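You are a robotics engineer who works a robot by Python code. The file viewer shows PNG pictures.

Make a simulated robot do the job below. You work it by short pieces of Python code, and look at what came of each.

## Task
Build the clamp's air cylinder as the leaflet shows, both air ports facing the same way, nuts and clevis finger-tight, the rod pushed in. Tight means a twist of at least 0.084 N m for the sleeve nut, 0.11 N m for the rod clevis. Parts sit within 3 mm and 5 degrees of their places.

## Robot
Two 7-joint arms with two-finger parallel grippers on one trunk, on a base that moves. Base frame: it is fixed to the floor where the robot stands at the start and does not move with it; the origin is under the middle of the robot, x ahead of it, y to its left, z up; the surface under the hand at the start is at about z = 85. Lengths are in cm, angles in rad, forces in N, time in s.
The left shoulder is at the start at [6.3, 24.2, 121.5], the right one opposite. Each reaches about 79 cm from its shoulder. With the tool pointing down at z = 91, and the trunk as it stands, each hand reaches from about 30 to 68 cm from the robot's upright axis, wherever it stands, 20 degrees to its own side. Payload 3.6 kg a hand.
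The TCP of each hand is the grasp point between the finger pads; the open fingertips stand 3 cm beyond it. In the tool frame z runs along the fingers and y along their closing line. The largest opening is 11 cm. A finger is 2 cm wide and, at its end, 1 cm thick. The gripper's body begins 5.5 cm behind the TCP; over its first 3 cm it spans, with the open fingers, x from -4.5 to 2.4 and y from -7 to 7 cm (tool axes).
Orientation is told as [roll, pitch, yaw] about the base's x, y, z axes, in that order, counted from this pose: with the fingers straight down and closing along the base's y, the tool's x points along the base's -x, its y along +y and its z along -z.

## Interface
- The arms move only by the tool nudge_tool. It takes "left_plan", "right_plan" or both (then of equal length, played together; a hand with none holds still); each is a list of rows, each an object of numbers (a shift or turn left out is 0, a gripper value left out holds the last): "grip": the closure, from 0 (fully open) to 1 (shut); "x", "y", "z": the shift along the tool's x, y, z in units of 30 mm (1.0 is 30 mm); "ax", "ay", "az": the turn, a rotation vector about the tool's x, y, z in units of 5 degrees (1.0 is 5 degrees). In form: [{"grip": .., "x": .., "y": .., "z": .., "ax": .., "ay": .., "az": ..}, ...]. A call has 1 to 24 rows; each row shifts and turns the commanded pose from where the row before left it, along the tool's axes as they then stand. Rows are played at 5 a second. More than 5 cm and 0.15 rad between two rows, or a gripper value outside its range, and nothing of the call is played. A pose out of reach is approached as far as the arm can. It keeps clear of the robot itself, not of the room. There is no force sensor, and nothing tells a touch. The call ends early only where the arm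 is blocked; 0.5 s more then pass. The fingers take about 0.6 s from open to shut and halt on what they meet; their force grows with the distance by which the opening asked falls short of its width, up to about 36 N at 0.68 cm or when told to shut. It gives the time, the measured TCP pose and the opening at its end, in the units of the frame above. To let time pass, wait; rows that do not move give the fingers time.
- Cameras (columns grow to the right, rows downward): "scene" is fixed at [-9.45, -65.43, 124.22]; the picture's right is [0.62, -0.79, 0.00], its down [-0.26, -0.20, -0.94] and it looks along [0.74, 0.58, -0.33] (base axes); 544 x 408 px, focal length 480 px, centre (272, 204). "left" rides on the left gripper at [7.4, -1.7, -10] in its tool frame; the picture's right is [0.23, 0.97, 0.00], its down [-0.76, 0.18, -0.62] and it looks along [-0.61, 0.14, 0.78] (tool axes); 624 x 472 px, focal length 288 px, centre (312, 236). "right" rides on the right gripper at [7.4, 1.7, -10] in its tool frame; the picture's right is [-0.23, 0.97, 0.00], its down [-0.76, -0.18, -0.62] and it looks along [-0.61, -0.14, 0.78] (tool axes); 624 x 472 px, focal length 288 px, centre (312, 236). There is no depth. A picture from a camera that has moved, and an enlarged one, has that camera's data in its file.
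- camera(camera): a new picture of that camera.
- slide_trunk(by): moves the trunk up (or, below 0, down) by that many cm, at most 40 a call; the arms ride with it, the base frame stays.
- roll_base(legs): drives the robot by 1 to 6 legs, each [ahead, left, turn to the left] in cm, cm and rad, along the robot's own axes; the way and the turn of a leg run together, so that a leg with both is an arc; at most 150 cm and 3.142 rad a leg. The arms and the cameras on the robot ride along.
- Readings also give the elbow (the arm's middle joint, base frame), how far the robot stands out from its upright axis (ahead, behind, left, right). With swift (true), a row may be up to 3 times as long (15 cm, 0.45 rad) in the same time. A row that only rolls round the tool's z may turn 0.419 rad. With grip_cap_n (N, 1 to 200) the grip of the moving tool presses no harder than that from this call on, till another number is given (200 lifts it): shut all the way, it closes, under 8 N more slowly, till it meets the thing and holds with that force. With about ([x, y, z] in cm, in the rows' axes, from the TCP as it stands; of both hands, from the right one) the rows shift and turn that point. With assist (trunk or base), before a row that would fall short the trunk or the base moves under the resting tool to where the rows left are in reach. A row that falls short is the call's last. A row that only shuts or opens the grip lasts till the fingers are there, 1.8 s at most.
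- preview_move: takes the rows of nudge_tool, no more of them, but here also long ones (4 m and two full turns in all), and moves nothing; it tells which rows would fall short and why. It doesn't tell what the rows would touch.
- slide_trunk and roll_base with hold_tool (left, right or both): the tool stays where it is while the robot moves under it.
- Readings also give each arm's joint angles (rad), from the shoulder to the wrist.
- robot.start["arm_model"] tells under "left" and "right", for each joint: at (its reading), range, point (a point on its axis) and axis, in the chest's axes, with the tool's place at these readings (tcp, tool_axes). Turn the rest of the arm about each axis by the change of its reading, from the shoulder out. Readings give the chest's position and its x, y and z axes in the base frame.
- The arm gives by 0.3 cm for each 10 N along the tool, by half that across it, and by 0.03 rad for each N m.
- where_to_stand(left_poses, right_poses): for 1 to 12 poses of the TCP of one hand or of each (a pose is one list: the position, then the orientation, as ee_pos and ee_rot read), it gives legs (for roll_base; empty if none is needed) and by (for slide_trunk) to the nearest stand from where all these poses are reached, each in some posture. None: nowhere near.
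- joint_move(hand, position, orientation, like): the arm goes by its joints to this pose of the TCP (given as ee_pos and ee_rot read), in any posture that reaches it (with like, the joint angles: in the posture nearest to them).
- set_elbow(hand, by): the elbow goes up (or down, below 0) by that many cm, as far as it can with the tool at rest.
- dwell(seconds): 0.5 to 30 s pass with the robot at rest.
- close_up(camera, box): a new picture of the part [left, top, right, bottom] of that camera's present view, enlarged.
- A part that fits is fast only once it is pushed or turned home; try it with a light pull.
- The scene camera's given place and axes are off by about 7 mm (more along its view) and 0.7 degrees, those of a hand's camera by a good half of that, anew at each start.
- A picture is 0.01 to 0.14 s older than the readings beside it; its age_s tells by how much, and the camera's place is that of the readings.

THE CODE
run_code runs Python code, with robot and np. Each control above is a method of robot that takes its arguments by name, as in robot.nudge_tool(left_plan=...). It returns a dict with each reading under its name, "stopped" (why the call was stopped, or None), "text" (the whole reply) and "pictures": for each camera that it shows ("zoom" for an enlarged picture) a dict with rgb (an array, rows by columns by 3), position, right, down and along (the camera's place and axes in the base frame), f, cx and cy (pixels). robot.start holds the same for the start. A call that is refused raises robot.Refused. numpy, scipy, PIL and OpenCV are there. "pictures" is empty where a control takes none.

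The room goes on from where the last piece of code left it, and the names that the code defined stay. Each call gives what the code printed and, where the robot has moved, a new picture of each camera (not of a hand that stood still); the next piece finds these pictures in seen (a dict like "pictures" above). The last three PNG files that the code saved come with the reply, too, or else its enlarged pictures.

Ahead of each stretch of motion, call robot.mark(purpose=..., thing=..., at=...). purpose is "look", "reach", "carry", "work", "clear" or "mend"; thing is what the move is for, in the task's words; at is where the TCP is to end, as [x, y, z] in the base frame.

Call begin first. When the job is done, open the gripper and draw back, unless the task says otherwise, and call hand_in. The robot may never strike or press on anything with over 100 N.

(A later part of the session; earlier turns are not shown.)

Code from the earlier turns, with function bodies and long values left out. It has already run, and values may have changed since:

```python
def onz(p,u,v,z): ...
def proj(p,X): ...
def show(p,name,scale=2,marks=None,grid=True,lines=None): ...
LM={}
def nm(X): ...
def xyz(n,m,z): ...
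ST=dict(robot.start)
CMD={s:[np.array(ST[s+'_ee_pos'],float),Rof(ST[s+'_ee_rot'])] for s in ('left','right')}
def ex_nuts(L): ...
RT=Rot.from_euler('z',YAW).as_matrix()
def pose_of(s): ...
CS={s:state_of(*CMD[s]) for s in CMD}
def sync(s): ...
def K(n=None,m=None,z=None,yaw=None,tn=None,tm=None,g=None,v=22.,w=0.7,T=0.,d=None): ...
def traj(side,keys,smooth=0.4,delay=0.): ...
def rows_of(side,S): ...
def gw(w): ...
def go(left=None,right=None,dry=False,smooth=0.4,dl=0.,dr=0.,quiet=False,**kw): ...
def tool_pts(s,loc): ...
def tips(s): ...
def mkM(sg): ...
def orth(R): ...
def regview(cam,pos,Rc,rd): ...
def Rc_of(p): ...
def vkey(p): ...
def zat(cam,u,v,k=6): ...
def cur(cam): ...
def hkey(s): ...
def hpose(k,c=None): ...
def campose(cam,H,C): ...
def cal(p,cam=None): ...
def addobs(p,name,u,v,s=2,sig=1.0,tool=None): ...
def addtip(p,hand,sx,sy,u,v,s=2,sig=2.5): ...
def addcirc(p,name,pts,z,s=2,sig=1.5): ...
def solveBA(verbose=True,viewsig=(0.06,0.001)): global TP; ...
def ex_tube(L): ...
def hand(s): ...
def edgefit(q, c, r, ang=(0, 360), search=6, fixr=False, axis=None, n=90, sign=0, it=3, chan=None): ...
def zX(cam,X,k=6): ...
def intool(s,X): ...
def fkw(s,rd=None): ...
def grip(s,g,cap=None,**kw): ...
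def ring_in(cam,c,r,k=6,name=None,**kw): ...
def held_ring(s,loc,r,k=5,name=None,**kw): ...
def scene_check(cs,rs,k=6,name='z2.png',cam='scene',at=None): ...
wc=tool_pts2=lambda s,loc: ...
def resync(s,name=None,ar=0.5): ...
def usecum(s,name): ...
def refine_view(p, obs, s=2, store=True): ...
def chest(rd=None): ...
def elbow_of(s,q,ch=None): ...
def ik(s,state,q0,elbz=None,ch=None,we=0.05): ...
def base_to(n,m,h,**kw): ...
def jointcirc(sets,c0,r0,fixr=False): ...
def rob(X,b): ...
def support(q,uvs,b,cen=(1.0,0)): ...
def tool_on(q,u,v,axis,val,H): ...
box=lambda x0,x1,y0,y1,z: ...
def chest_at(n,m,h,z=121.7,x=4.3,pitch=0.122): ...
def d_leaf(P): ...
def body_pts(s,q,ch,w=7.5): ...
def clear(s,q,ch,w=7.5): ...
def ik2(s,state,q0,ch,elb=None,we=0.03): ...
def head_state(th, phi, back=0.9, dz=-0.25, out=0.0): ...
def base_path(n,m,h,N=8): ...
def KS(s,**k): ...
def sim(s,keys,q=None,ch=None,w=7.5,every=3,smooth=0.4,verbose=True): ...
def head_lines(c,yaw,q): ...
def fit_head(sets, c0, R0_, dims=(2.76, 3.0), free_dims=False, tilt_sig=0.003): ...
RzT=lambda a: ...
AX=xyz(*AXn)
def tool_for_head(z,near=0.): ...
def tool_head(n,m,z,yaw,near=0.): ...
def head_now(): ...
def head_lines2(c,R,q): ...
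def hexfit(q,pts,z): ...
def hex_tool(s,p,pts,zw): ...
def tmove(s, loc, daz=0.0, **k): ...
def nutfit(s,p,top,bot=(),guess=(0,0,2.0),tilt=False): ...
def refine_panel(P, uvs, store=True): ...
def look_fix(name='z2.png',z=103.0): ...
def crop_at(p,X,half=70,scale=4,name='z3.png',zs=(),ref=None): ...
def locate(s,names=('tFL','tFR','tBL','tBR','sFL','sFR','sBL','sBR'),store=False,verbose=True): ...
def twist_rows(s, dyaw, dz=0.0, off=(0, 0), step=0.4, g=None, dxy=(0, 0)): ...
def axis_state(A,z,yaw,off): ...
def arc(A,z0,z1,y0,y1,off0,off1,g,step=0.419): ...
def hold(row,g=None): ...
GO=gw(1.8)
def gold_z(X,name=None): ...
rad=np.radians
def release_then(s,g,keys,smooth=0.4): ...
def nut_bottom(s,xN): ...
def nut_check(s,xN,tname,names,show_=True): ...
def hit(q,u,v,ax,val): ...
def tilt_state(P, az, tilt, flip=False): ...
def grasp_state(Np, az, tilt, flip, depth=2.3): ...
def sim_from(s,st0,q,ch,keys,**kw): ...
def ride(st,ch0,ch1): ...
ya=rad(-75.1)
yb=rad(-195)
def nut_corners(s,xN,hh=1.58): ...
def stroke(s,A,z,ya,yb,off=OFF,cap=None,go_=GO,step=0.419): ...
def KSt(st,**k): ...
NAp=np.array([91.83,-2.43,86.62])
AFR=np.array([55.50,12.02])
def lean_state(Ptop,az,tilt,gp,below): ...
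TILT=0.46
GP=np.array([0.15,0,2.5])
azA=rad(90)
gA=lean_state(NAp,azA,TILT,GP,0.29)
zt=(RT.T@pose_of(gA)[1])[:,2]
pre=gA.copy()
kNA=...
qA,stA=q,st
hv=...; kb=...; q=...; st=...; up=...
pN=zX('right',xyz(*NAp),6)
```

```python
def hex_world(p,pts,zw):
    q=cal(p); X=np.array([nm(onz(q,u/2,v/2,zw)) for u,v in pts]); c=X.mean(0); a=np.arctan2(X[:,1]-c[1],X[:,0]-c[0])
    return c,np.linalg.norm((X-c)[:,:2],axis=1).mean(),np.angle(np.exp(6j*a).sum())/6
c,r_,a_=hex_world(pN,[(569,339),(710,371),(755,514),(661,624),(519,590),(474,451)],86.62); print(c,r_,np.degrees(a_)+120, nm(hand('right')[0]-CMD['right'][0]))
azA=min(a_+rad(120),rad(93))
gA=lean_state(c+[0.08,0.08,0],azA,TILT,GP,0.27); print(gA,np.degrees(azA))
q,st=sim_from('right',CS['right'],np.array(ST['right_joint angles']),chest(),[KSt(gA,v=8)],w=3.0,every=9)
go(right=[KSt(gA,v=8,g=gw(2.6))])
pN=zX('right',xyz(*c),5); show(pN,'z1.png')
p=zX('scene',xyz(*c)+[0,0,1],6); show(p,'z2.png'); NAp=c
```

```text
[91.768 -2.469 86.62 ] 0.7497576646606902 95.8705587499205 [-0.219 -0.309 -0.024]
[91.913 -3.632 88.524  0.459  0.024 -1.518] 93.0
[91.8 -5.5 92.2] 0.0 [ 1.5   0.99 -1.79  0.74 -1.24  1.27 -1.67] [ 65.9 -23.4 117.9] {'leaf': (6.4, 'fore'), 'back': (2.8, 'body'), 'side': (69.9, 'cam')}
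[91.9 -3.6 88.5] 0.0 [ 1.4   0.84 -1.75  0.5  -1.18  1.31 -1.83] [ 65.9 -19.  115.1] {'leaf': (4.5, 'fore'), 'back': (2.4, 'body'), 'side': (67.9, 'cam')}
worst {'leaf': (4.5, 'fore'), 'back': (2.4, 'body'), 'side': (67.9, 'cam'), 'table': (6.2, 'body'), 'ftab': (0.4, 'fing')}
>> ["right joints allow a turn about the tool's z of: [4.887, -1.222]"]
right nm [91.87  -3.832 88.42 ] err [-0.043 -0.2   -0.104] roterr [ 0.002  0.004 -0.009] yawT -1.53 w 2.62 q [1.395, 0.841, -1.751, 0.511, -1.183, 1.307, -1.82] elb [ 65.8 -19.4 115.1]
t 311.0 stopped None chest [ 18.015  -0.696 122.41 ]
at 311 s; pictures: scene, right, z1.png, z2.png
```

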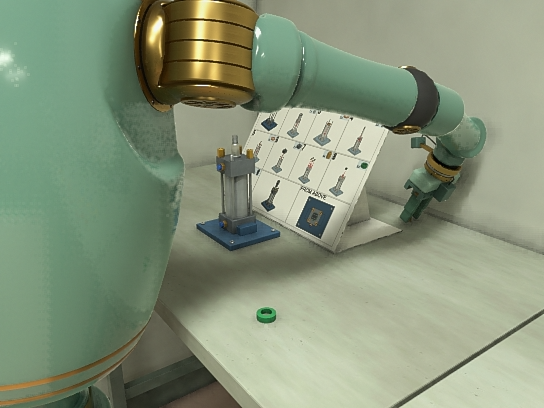

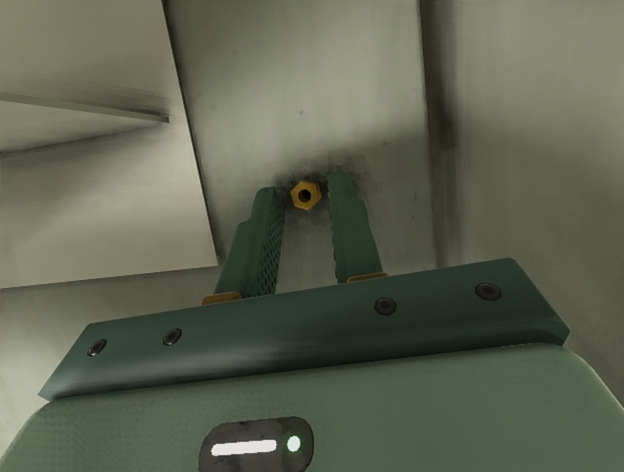

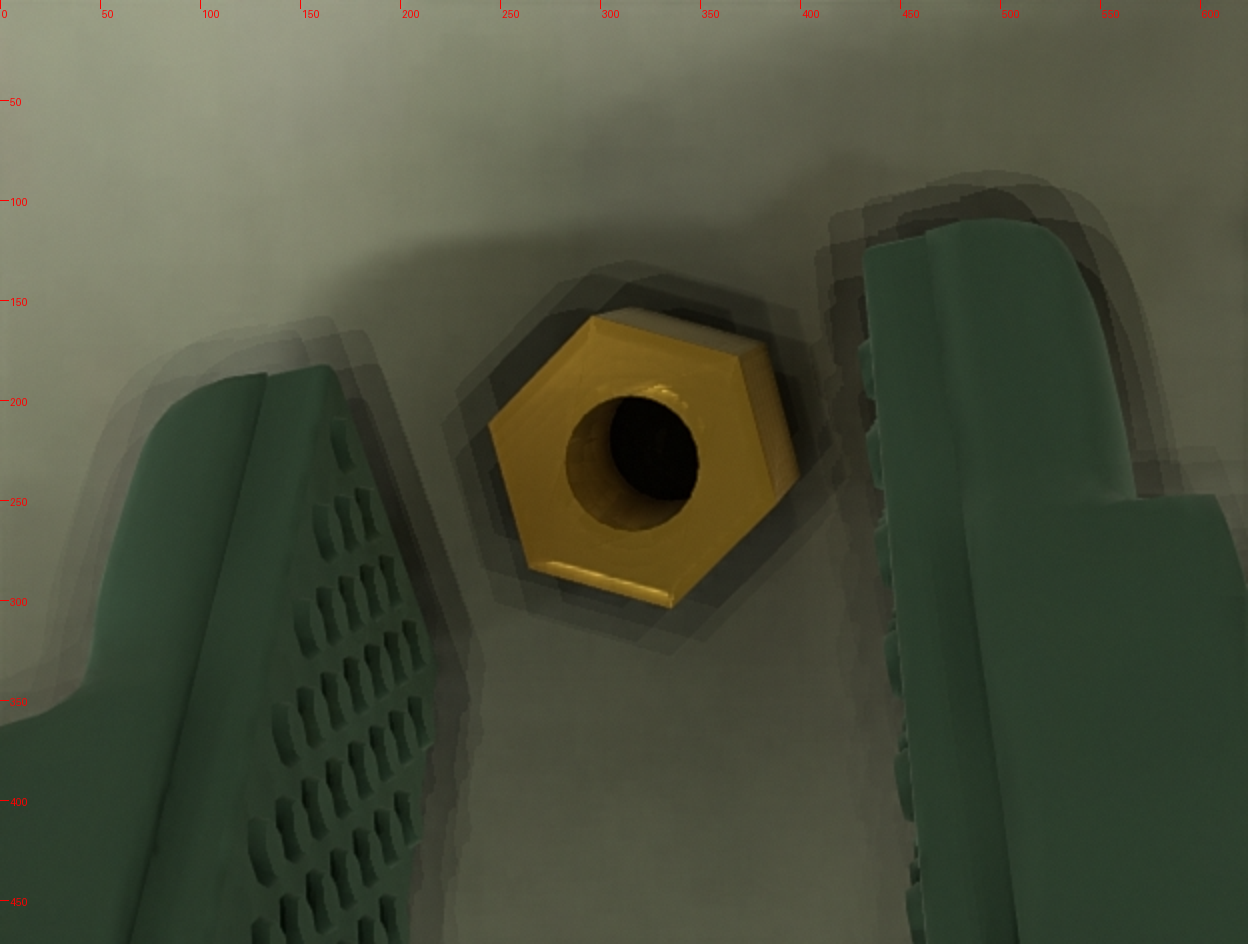

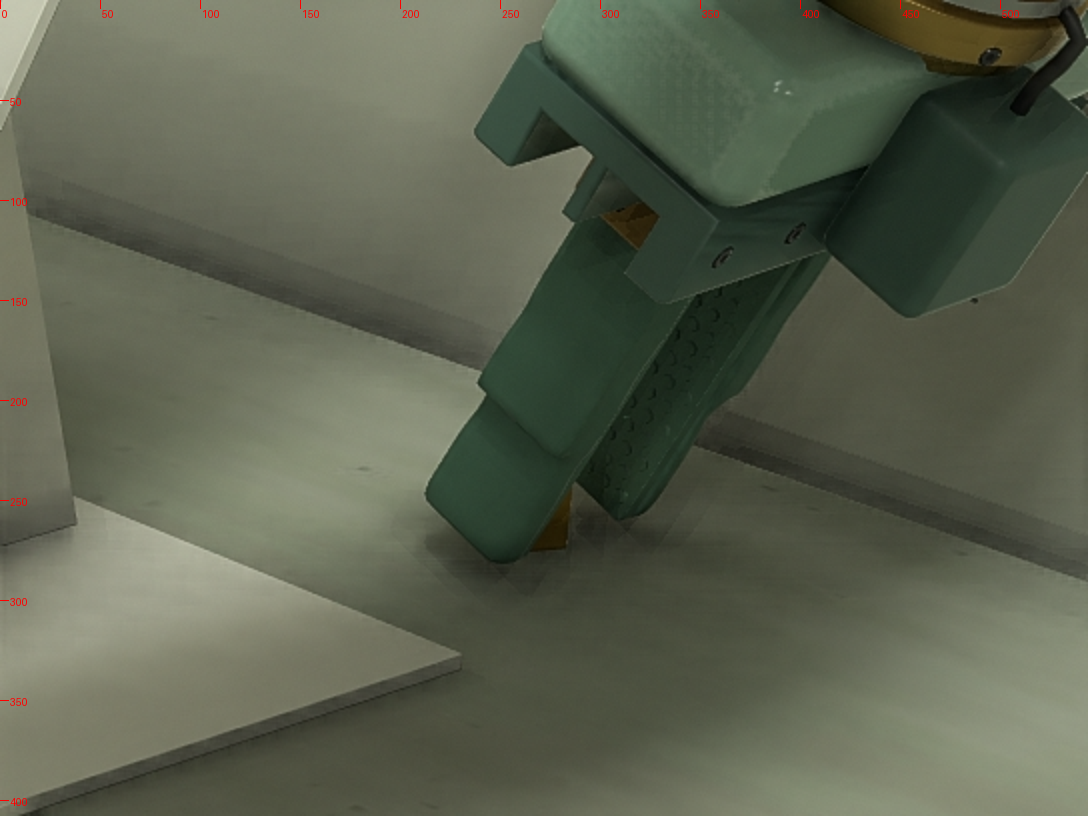

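```python
grip('right',1.0,cap=18)
pH0=zX('right',xyz(*NAp),5); q=cal(pH0); px=q['f']/np.linalg.norm(xyz(*NAp)-q['position'])
c,r_,e,sh=edgefit(q,xyz(*NAp),0.335,search=0.18*px,n=60); print(nm(c),r_,e,sh)
NT=intool('right',c); NAX=hand('right')[1].T@np.array([0,0,-1.]); print('top in tool',NT,'axis',NAX)
show(pH0,'z1.png',lines=[[proj(q,c+[0,0,dz]+0.335*np.array([np.cos(a),np.sin(a),0])) for a in np.linspace(0,2*np.pi,30)] for dz in (0,-1.6)])
```

```text
grip right 1.22 t 312.2 None
[91.752 -2.439 86.62 ] 0.33682185272957355 0.13877941067881402 1.0
top in tool [ 0.448 -0.007  2.283] axis [-0.443  0.002  0.896]
at 312 s; pictures: scene, right, z1.png
```

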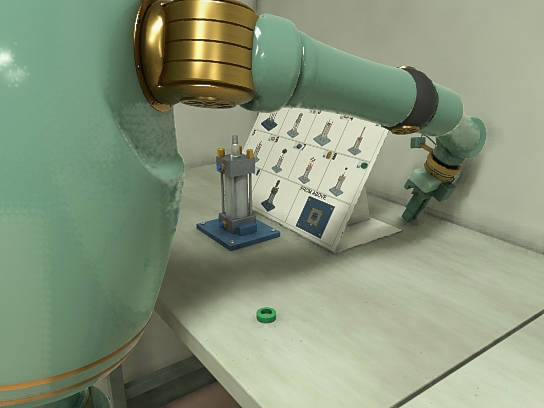

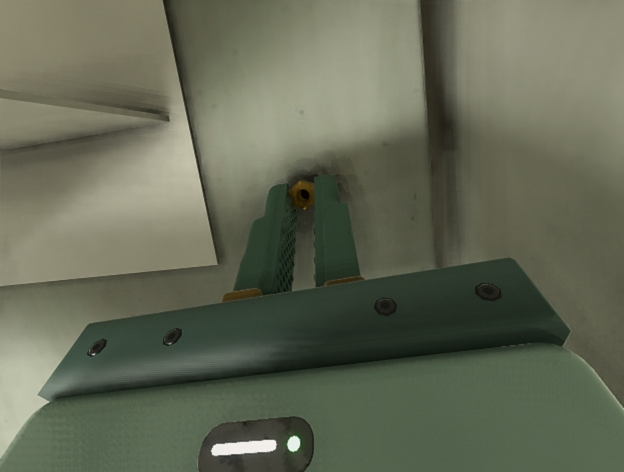

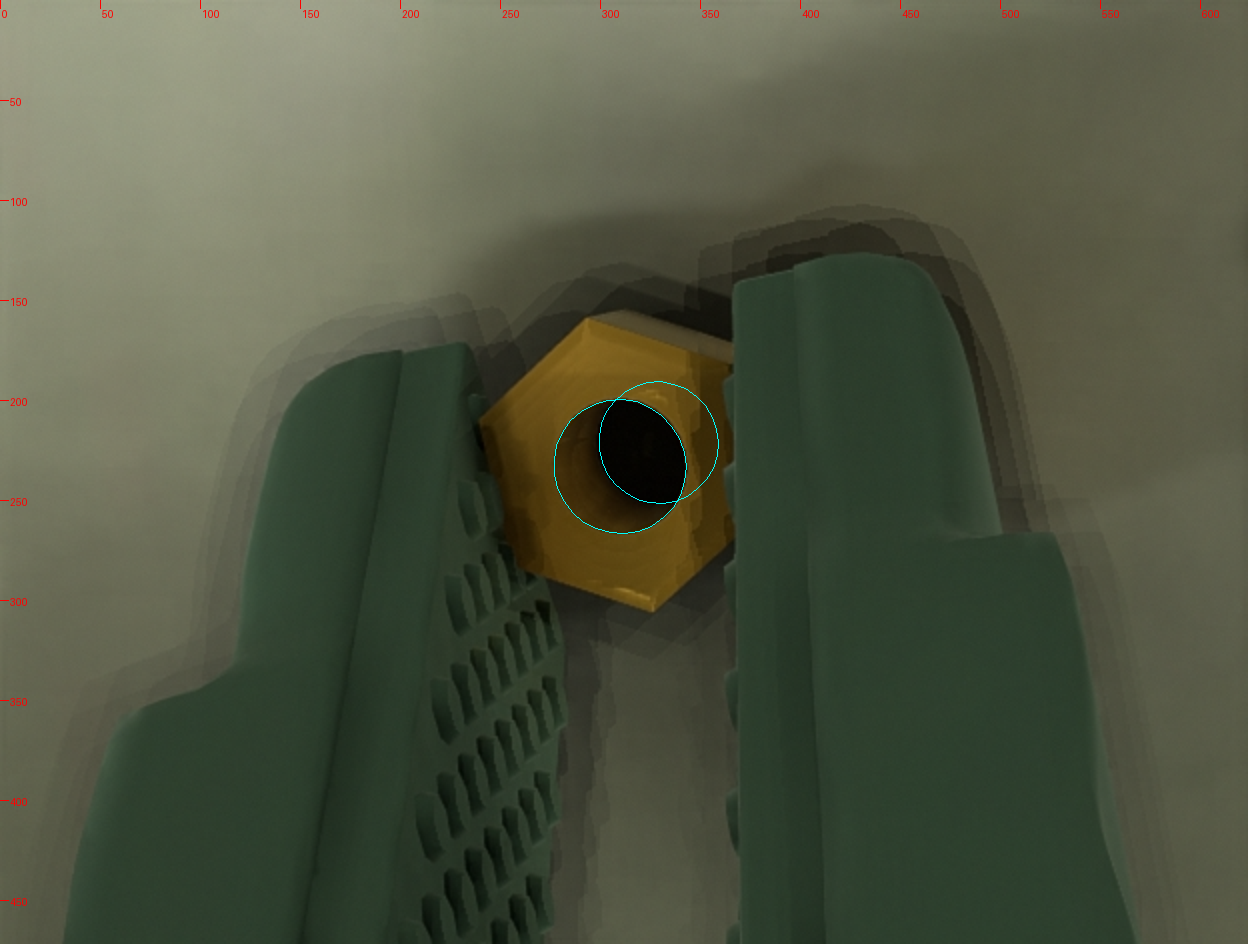

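```python
hv=lean_state(np.r_[AFR,102.42+1.6+0.55],rad(78),0.459,NT,0.0); up=hv.copy(); up[:3]+=[-0.1,-1.2,1.8]; print(hv)
kb=[K(d=[-0.3,-1.9,4.0],v=14),K(87.5,-16.5,97),K(76,-18,102),K(65,-3,108.5),KSt(up,v=16),KSt(hv,v=8)]
robot.mark(purpose='carry',thing='sleeve nut',at=list(xyz(*(hv[:3]-[0,0,1.3]))))
go(right=kb)
NMS=('nFL','nBR','nBL','sFL','sFR','sBL','sBR')
def lean_check():
    locate('right',names=NMS)
    T=wc('right',NT); B=wc('right',NT+1.6*NAX); print('bottom-tip',nm(B-LM['tFR']),'top-bottom',nm(T-B),'hand-cmd',nm(hand('right')[0]-CMD['right'][0]))
    p=zX('right',T,6); q=cal(p); cr=lambda c,r:[proj(q,c+r*np.array([np.cos(a),np.sin(a),0])) for a in np.linspace(0,2*np.pi,30)]
    show(p,'z1.png',lines=[cr(T,0.335),cr(B,0.335),cr(LM['tFR'],0.197)])
    p=zX('scene',np.r_[AX[:2],103.0],6); g=crop_at(p,np.r_[LM['tFR'][:2],102.8],half=60,scale=6,name=None); gq=cal(g)
    show(g,'z2.png',scale=6,grid=False,marks=[proj(gq,B),proj(gq,LM['tFR'])],lines=[[proj(gq,np.r_[LM['tFR'][:2],z]) for z in (101.3,104.5)]])
lean_check()
```

```text
[ 55.213  10.636 106.418   0.449  -0.095  -1.78 ]
>> ["right joints allow a turn about the tool's z of: [3.142, -3.84]"]
right nm [ 55.148  10.697 106.28 ] err [-0.065  0.061 -0.138] roterr [-0.001  0.004 -0.005] yawT -1.786 w 1.22 q [1.785, 1.004, -1.625, 2.412, -2.264, 1.457, 0.412] elb [ 66.1 -23.6 123.6]
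t 316.8 stopped None chest [ 17.987  -0.777 122.14 ]
located on ['nFL', 'nBR', 'nBL', 'sBR'] corr [-0.058 -0.012 -0.021] max res 0.006
bottom-tip [-0.132 -0.03   0.45 ] top-bottom [0.001 0.005 1.6  ] hand-cmd [-0.131 -0.018 -0.095]
at 317 s; pictures: scene, right, z1.png, z2.png
```

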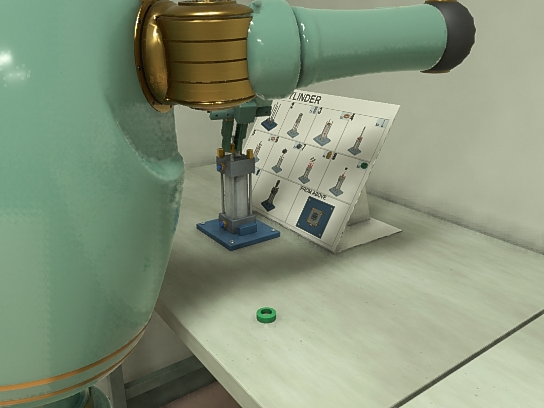

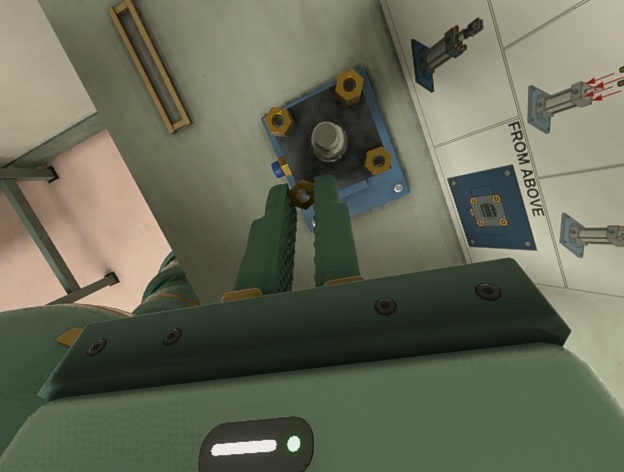

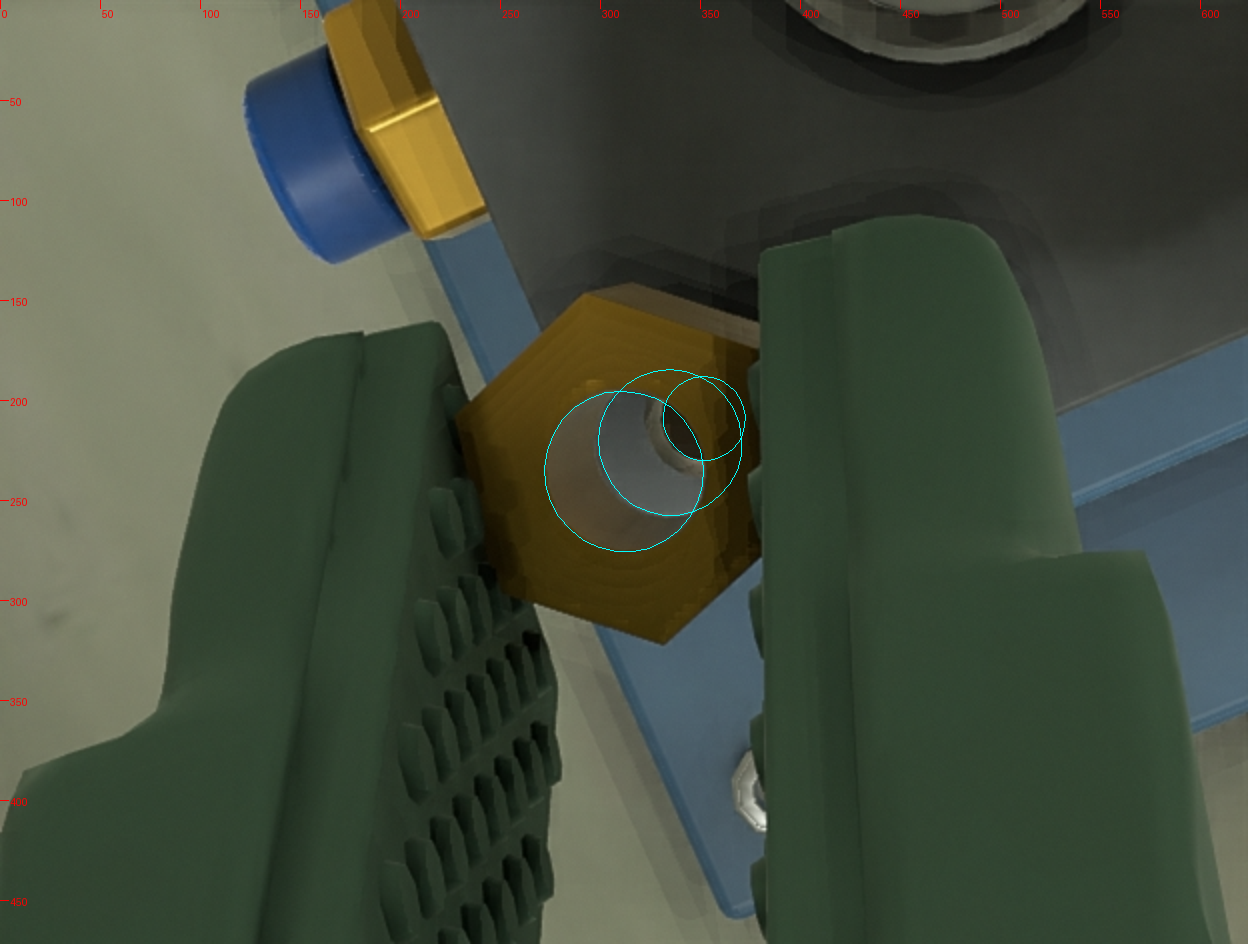

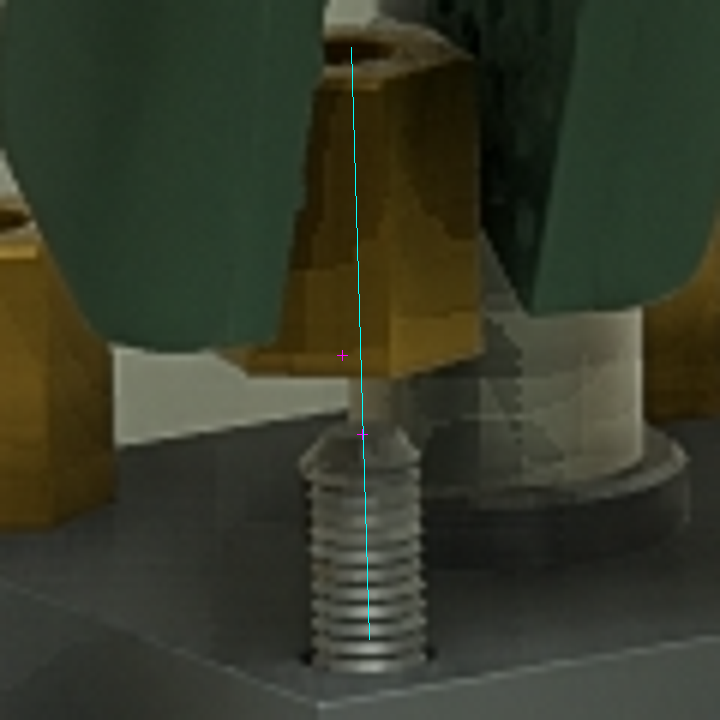

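```python
go(right=[K(d=[0.10,0.02,-0.35],T=0.4)],smooth=0.2); lean_check()
```

```text
>> ["right joints allow a turn about the tool's z of: [3.142, -3.84]"]
right nm [ 55.221  10.698 106.05 ] err [-0.092  0.042 -0.018] roterr [-0.002  0.002 -0.003] yawT -1.784 w 1.22 q [1.778, 1.007, -1.627, 2.41, -2.269, 1.452, 0.407] elb [ 66.1 -23.6 123.5]
t 317.6 stopped None chest [ 17.954  -0.808 122.15 ]
located on ['nFL', 'nBR', 'nBL', 'sBR'] corr [-0.014 -0.052  0.009] max res 0.0084
bottom-tip [-0.009 -0.051  0.22 ] top-bottom [-0.001  0.005  1.6  ] hand-cmd [-0.111 -0.06   0.024]
at 318 s; pictures: scene, z1.png, z2.png
```

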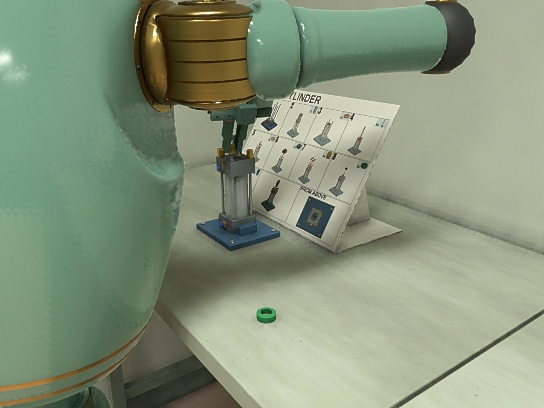

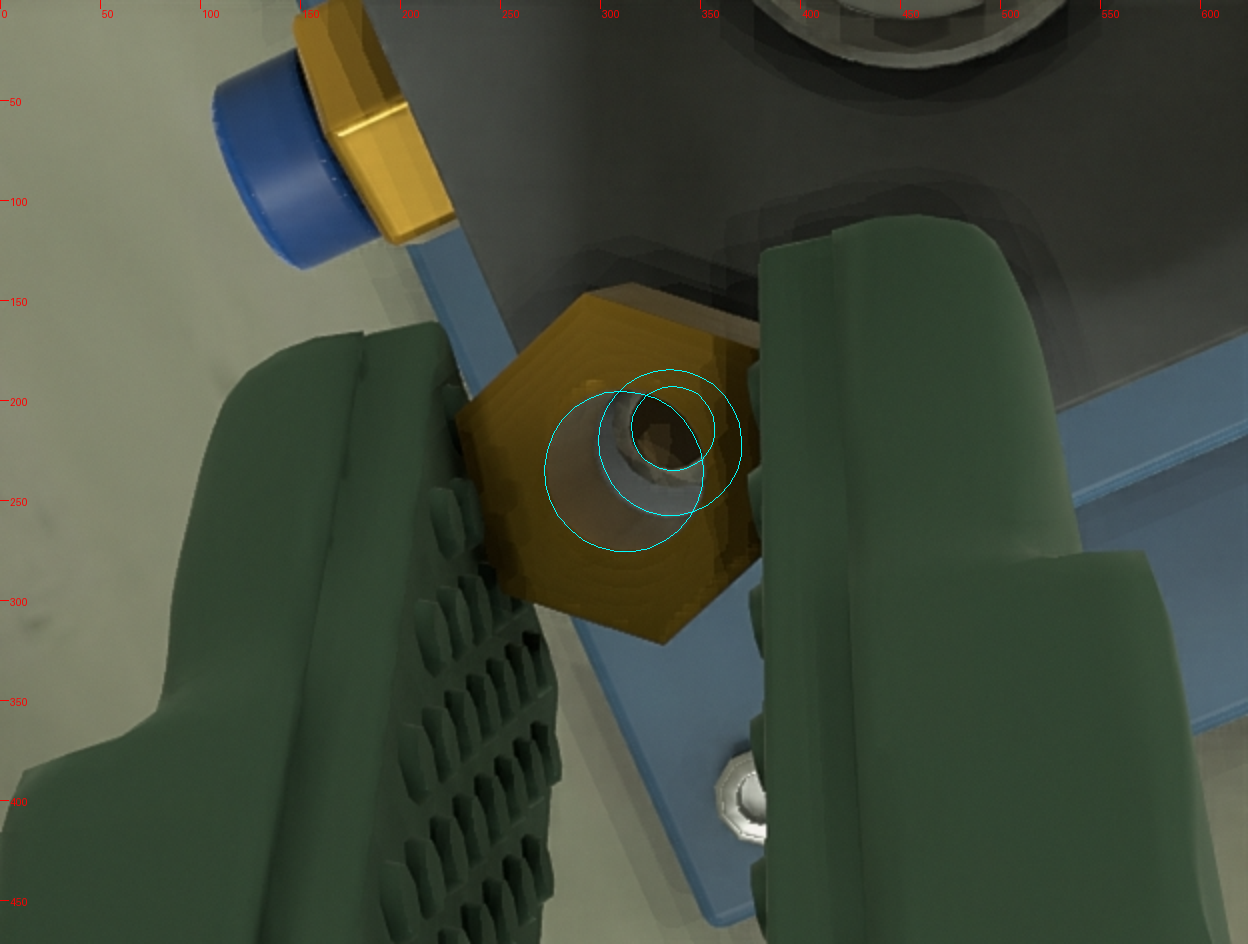

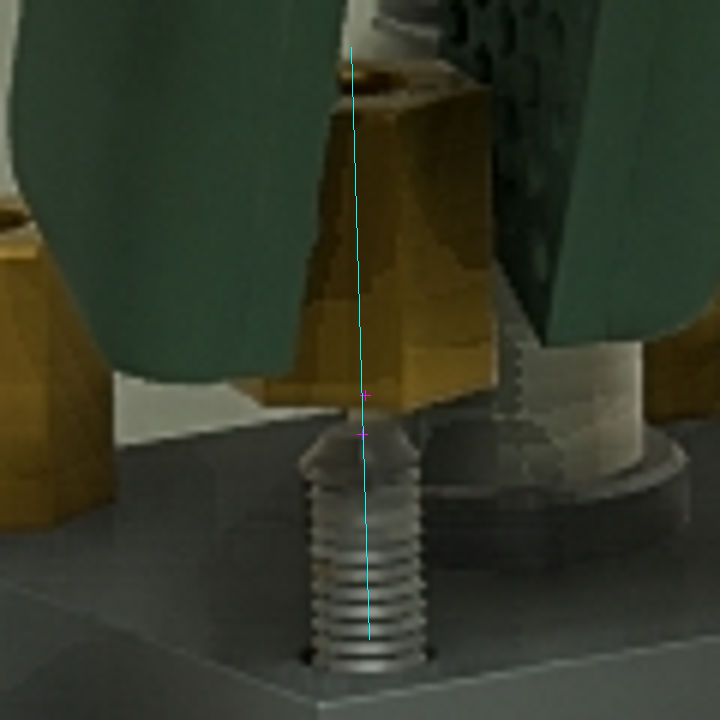

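```python
Tc=CS['right'][:3]+RT.T@CMD['right'][1]@NT; Tc[:2]+=[0.01,0.04]; print(Tc)
S=[np.r_[lean_state(Tc+[0,0,dz],rad(az),0.459,NT,0.0),1.0] for dz,az in ((-0.15,78),(-0.5,78),(-0.85,78),(-1.02,76),(-1.07,72),(-1.08,68))]
go(right=np.array(S)); lean_check(); print(gold_z(LM['tFR']))
```

```text
[ 55.61  12.08 104.22]
>> ["right joints allow a turn about the tool's z of: [2.793, -4.189]"]
right nm [ 54.928  10.736 104.99 ] err [-0.159 -0.031  0.002] roterr [ 0.005 -0.008 -0.005] yawT -1.958 w 1.22 q [1.752, 0.96, -1.646, 2.447, -2.433, 1.546, 0.639] elb [ 66.3 -21.9 123.2]
t 319.2 stopped None chest [ 17.959  -0.754 122.15 ]
located on ['nFL', 'nBR', 'nBL', 'sBR'] corr [-0.    -0.092 -0.013] max res 0.0072
bottom-tip [-0.008 -0.009 -0.823] top-bottom [-0.014 -0.011  1.6  ] hand-cmd [-0.151 -0.091  0.044]
0.331
at 319 s; pictures: scene, right, z1.png, z2.png
```

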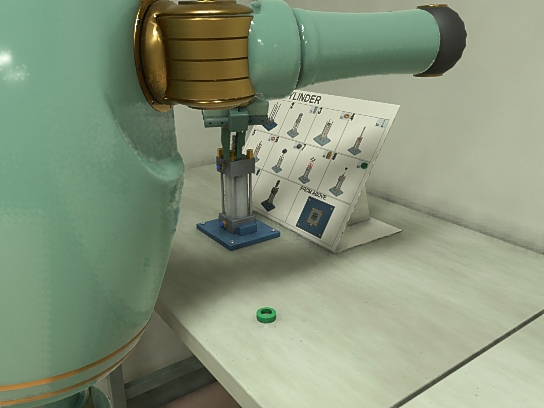

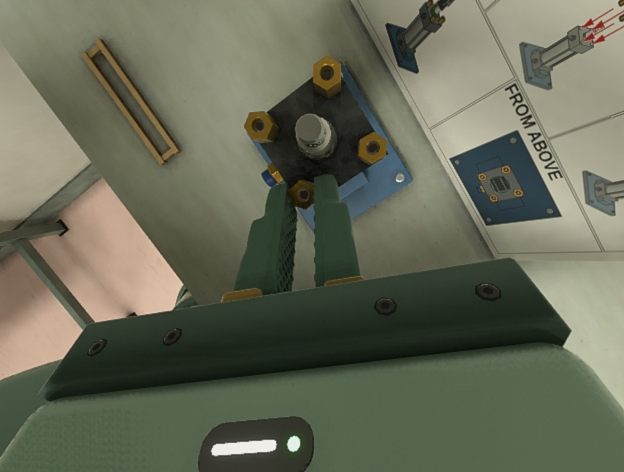

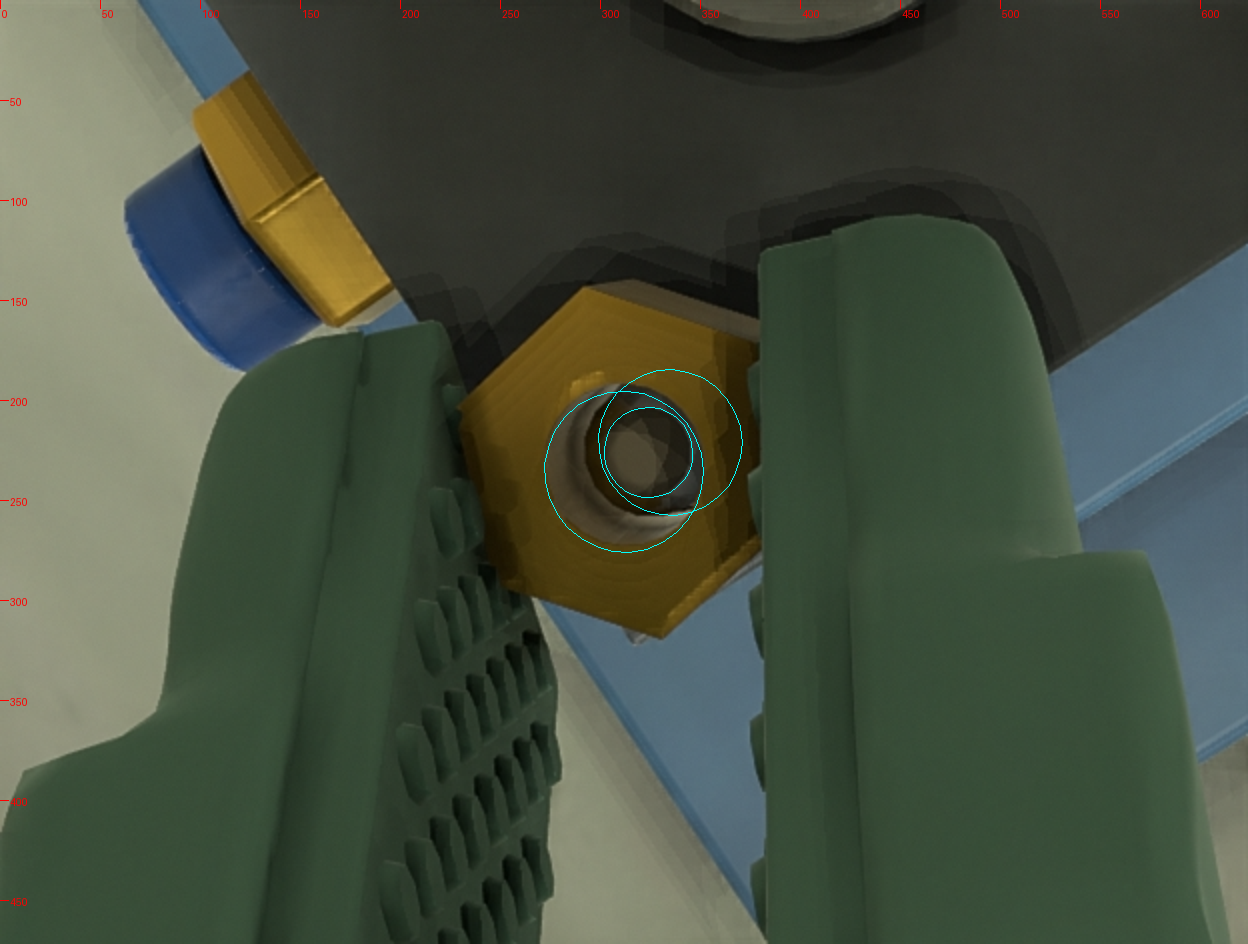

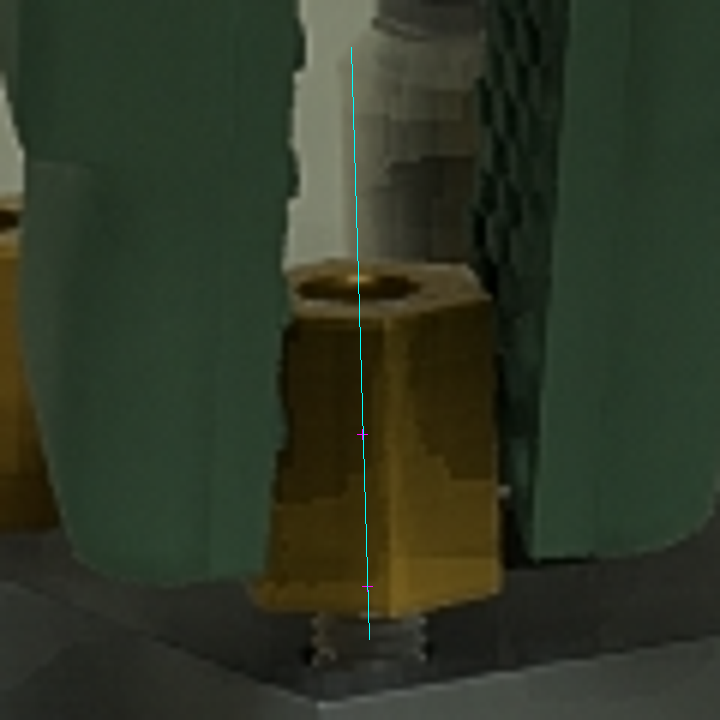

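```python
A=[55.53,12.03]; o4=(0.45,0); yc=rad(-112.2)
robot.mark(purpose='work',thing='sleeve nut',at=list(xyz(A[0],A[1],105.0)))
v=axis_state(A,105.05,yc,o4)
S=release_then('right',GO,[KSt(v)],smooth=0.2)
S=np.vstack([S,S[-1:],np.r_[S[-1,:6],1.0],np.array(arc(A,105.05,104.95,yc,yb,o4,o4,1.0))])
for st in S[:7]:
    P,R=pose_of(st[:6]); print([nm(P+R@np.array([x,0,3.]))[2].round(2) for x in(-1,1)],end=' ')
go(right=S,grip_cap_n=16); print('gap',gold_z(LM['tFR'],'z3.png'))
p=zX('right',np.r_[LM['tFR'][:2],103.0],5); show(p,'z1.png')
```

```text
[np.float64(101.86), np.float64(102.74)] [np.float64(101.84), np.float64(102.63)] [np.float64(101.85), np.float64(102.42)] [np.float64(101.9), np.float64(102.24)] [np.float64(101.99), np.float64(102.1)] [np.float64(102.05), np.float64(102.05)] [np.float64(102.05), np.float64(102.05)] >> ["right joints allow a turn about the tool's z of: [1.745, -4.887]"]
right nm [ 55.062  12.215 104.95 ] err [-0.033  0.069  0.   ] roterr [ 0.002 -0.001 -0.003] yawT 2.877 w 1.23 q [1.691, 0.712, -1.522, 2.072, -2.19, 1.972, 1.7] elb [ 66.6 -14.5 122.7]
t 322.7 stopped None chest [ 17.926  -0.712 122.63 ]
gap 0.299
at 323 s; pictures: scene, right, z3.png, z1.png
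```

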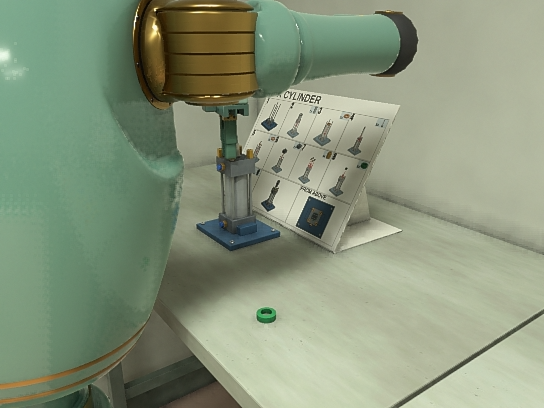

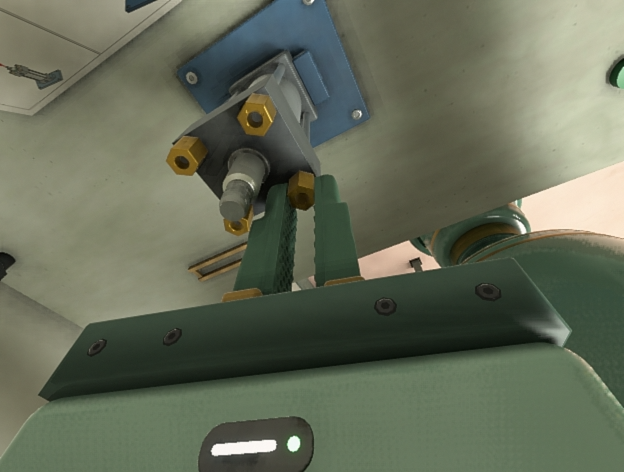

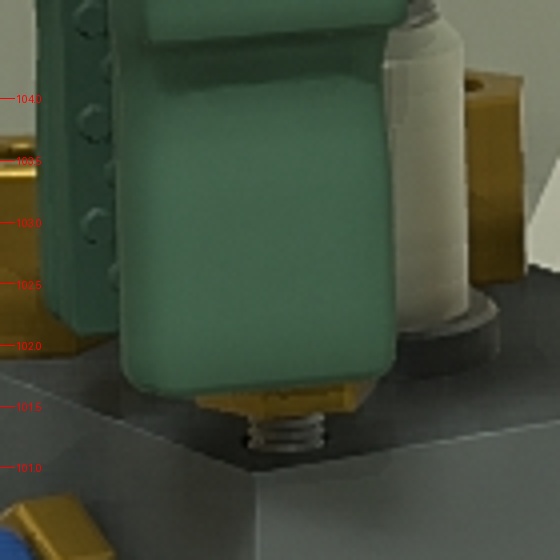

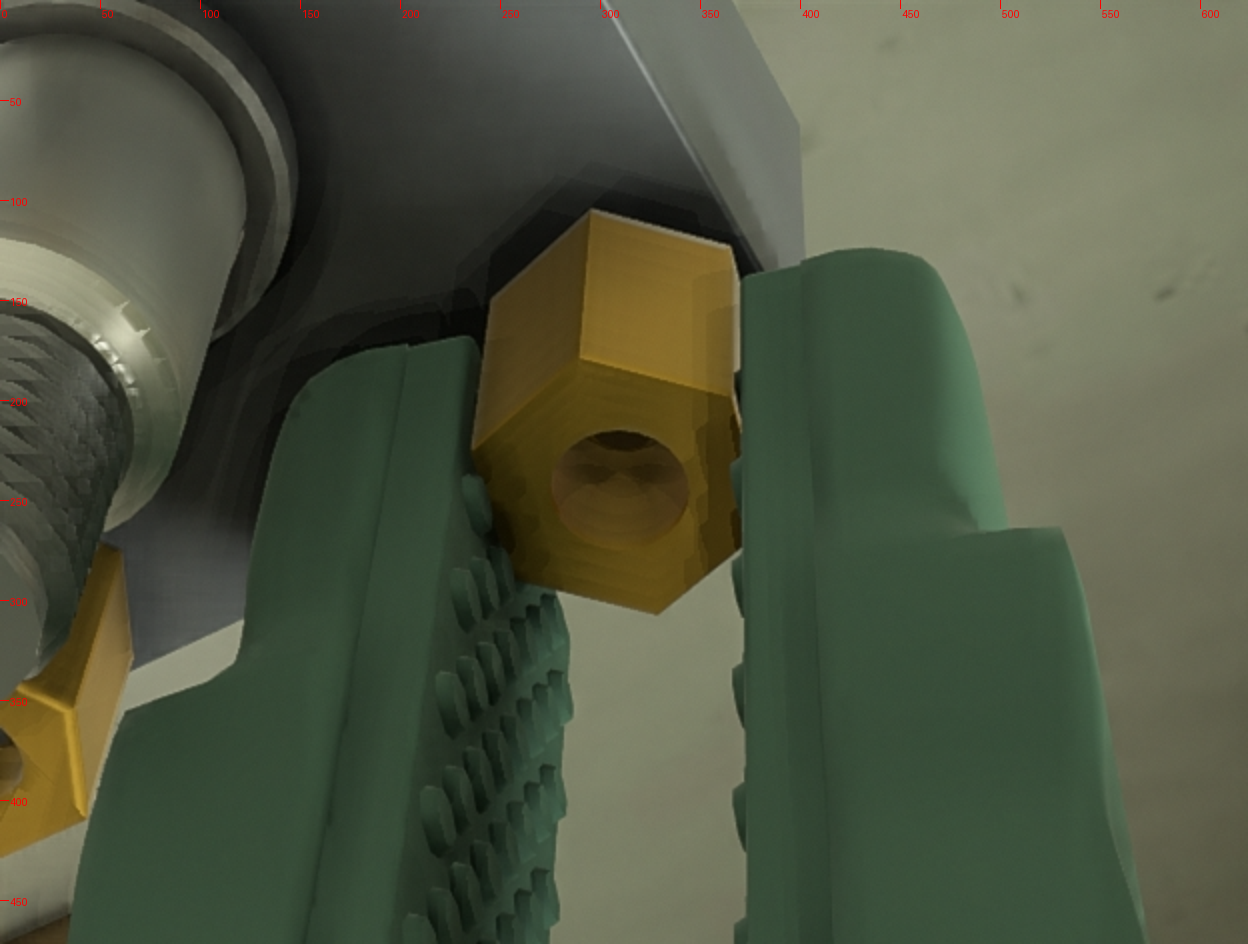

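```python
for i in range(11):
    lag=stroke('right',A,105.0,ya,yb,off=o4); gz=gold_z(LM['tFR'],'z3.png'); print('gap',gz)
    if ST['right_gripper_width']>1.27 or lag>0.003 or (i==2 and (gz or 0)>0.28): break
p=zX('right',np.r_[LM['tFR'][:2],103.0],5); show(p,'z1.png')
```

```text
w 1.23 lag -0.0069 err [-0.02  0.03 -0.16] t 326.5 elb [ 67. -15. 122.] j [-2.169, 1.962, 1.707] gap None
w 1.23 lag -0.0029 err [-0.02  0.02 -0.21] t 330.3 elb [ 66. -15. 123.] j [-2.175, 1.953, 1.709] gap None
w 1.23 lag -0.0049 err [-0.13  0.06 -0.14] t 334.8 elb [ 67. -15. 123.] j [-2.189, 1.972, 1.703] gap 0.185
w 1.23 lag -0.0019 err [-0.1   0.11 -0.2 ] t 339.0 elb [ 67. -14. 123.] j [-2.171, 1.958, 1.709] gap 0.169
w 1.23 lag -0.0019 err [ 0.03  0.1  -0.1 ] t 343.0 elb [ 67. -14. 123.] j [-2.169, 1.951, 1.71] gap 0.136
w 1.23 lag -0.0019 err [-0.14  0.06 -0.17] t 347.0 elb [ 67. -14. 123.] j [-2.161, 1.943, 1.716] gap 0.104
w 1.23 lag -0.0019 err [-0.1  -0.06  0.01] t 351.2 elb [ 67. -14. 123.] j [-2.162, 1.946, 1.712] gap 0.071
w 1.23 lag -0.0039 err [-0.05 -0.06 -0.04] t 355.2 elb [ 67. -15. 123.] j [-2.15, 1.936, 1.712] gap 0.039
w 1.23 lag -0.0089 err [-0.05 -0.07  0.04] t 359.2 elb [ 66. -14. 124.] j [-2.155, 1.939, 1.719] gap -0.027
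w 1.23 lag -0.0029 err [-0.01  0.06 -0.13] t 363.2 elb [ 67. -15. 123.] j [-2.147, 1.936, 1.719] gap -0.059
w 1.23 lag -0.0049 err [-0.03  0.06 -0.1 ] t 367.3 elb [ 66. -14. 123.] j [-2.154, 1.936, 1.712] gap -0.092
at 367 s; pictures: scene, z3.png, z1.png
```

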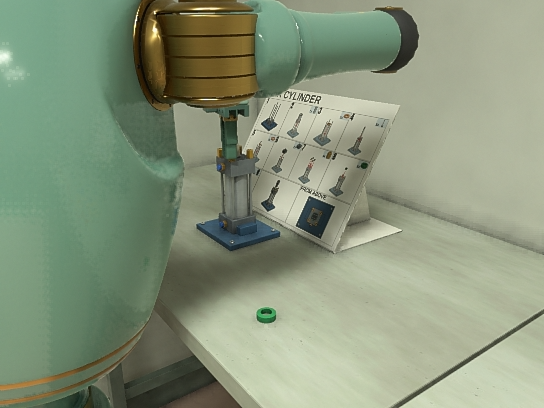

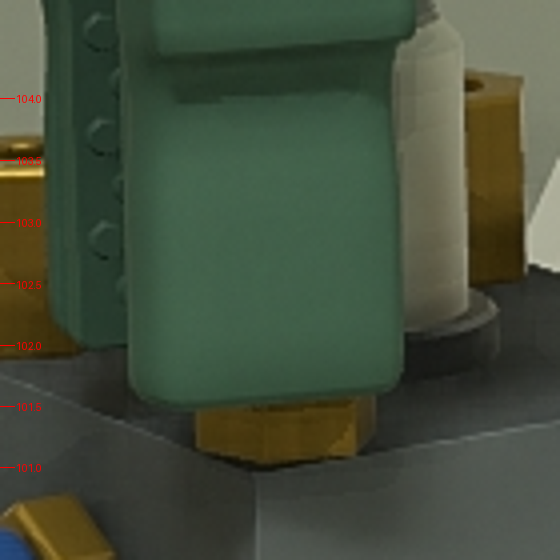

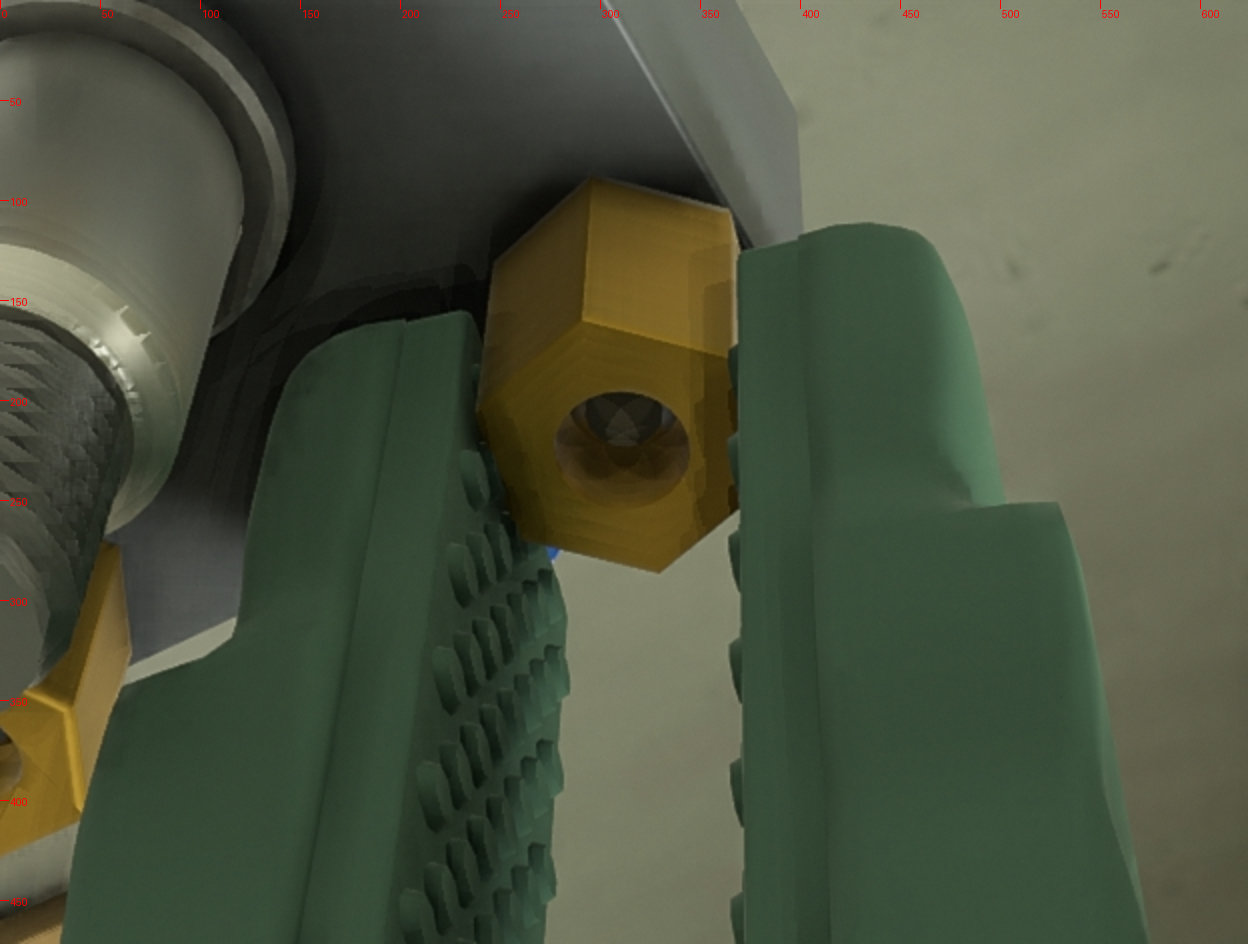

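```python
yy=rad(-123); lag=stroke('right',A,105.0,ya,yy,off=o4); print()
while ST['right_gripper_width']<1.30 and yy>yb+0.01:
    go(right=np.array(arc(A,105.0,105.0,yy,yy-rad(36),o4,o4,1.0))); yy-=rad(36)
print(np.degrees(yy),gold_z(LM['tFR'],'z3.png'))
p=zX('right',np.r_[LM['tFR'][:2],103.0],5); show(p,'z1.png')
```

```text
w 1.23 lag -0.0023 err [-0.04  0.   -0.08] t 370.8 elb [ 66. -15. 126.] j [-2.044, 1.808, 0.508] 
>> ["right joints allow a turn about the tool's z of: [2.443, -4.189]"]
right nm [ 55.195  11.942 104.95 ] err [ 0.085  0.073 -0.05 ] roterr [-0.002 -0.002  0.   ] yawT -2.775 w 1.36 q [1.803, 0.719, -1.646, 2.079, -2.086, 1.855, 1.122] elb [ 66.6 -14.4 125.1]
t 371.7 stopped None chest [ 18.054  -0.862 122.42 ]
-159.0 -0.059
at 372 s; pictures: scene, right, z3.png, z1.png
```

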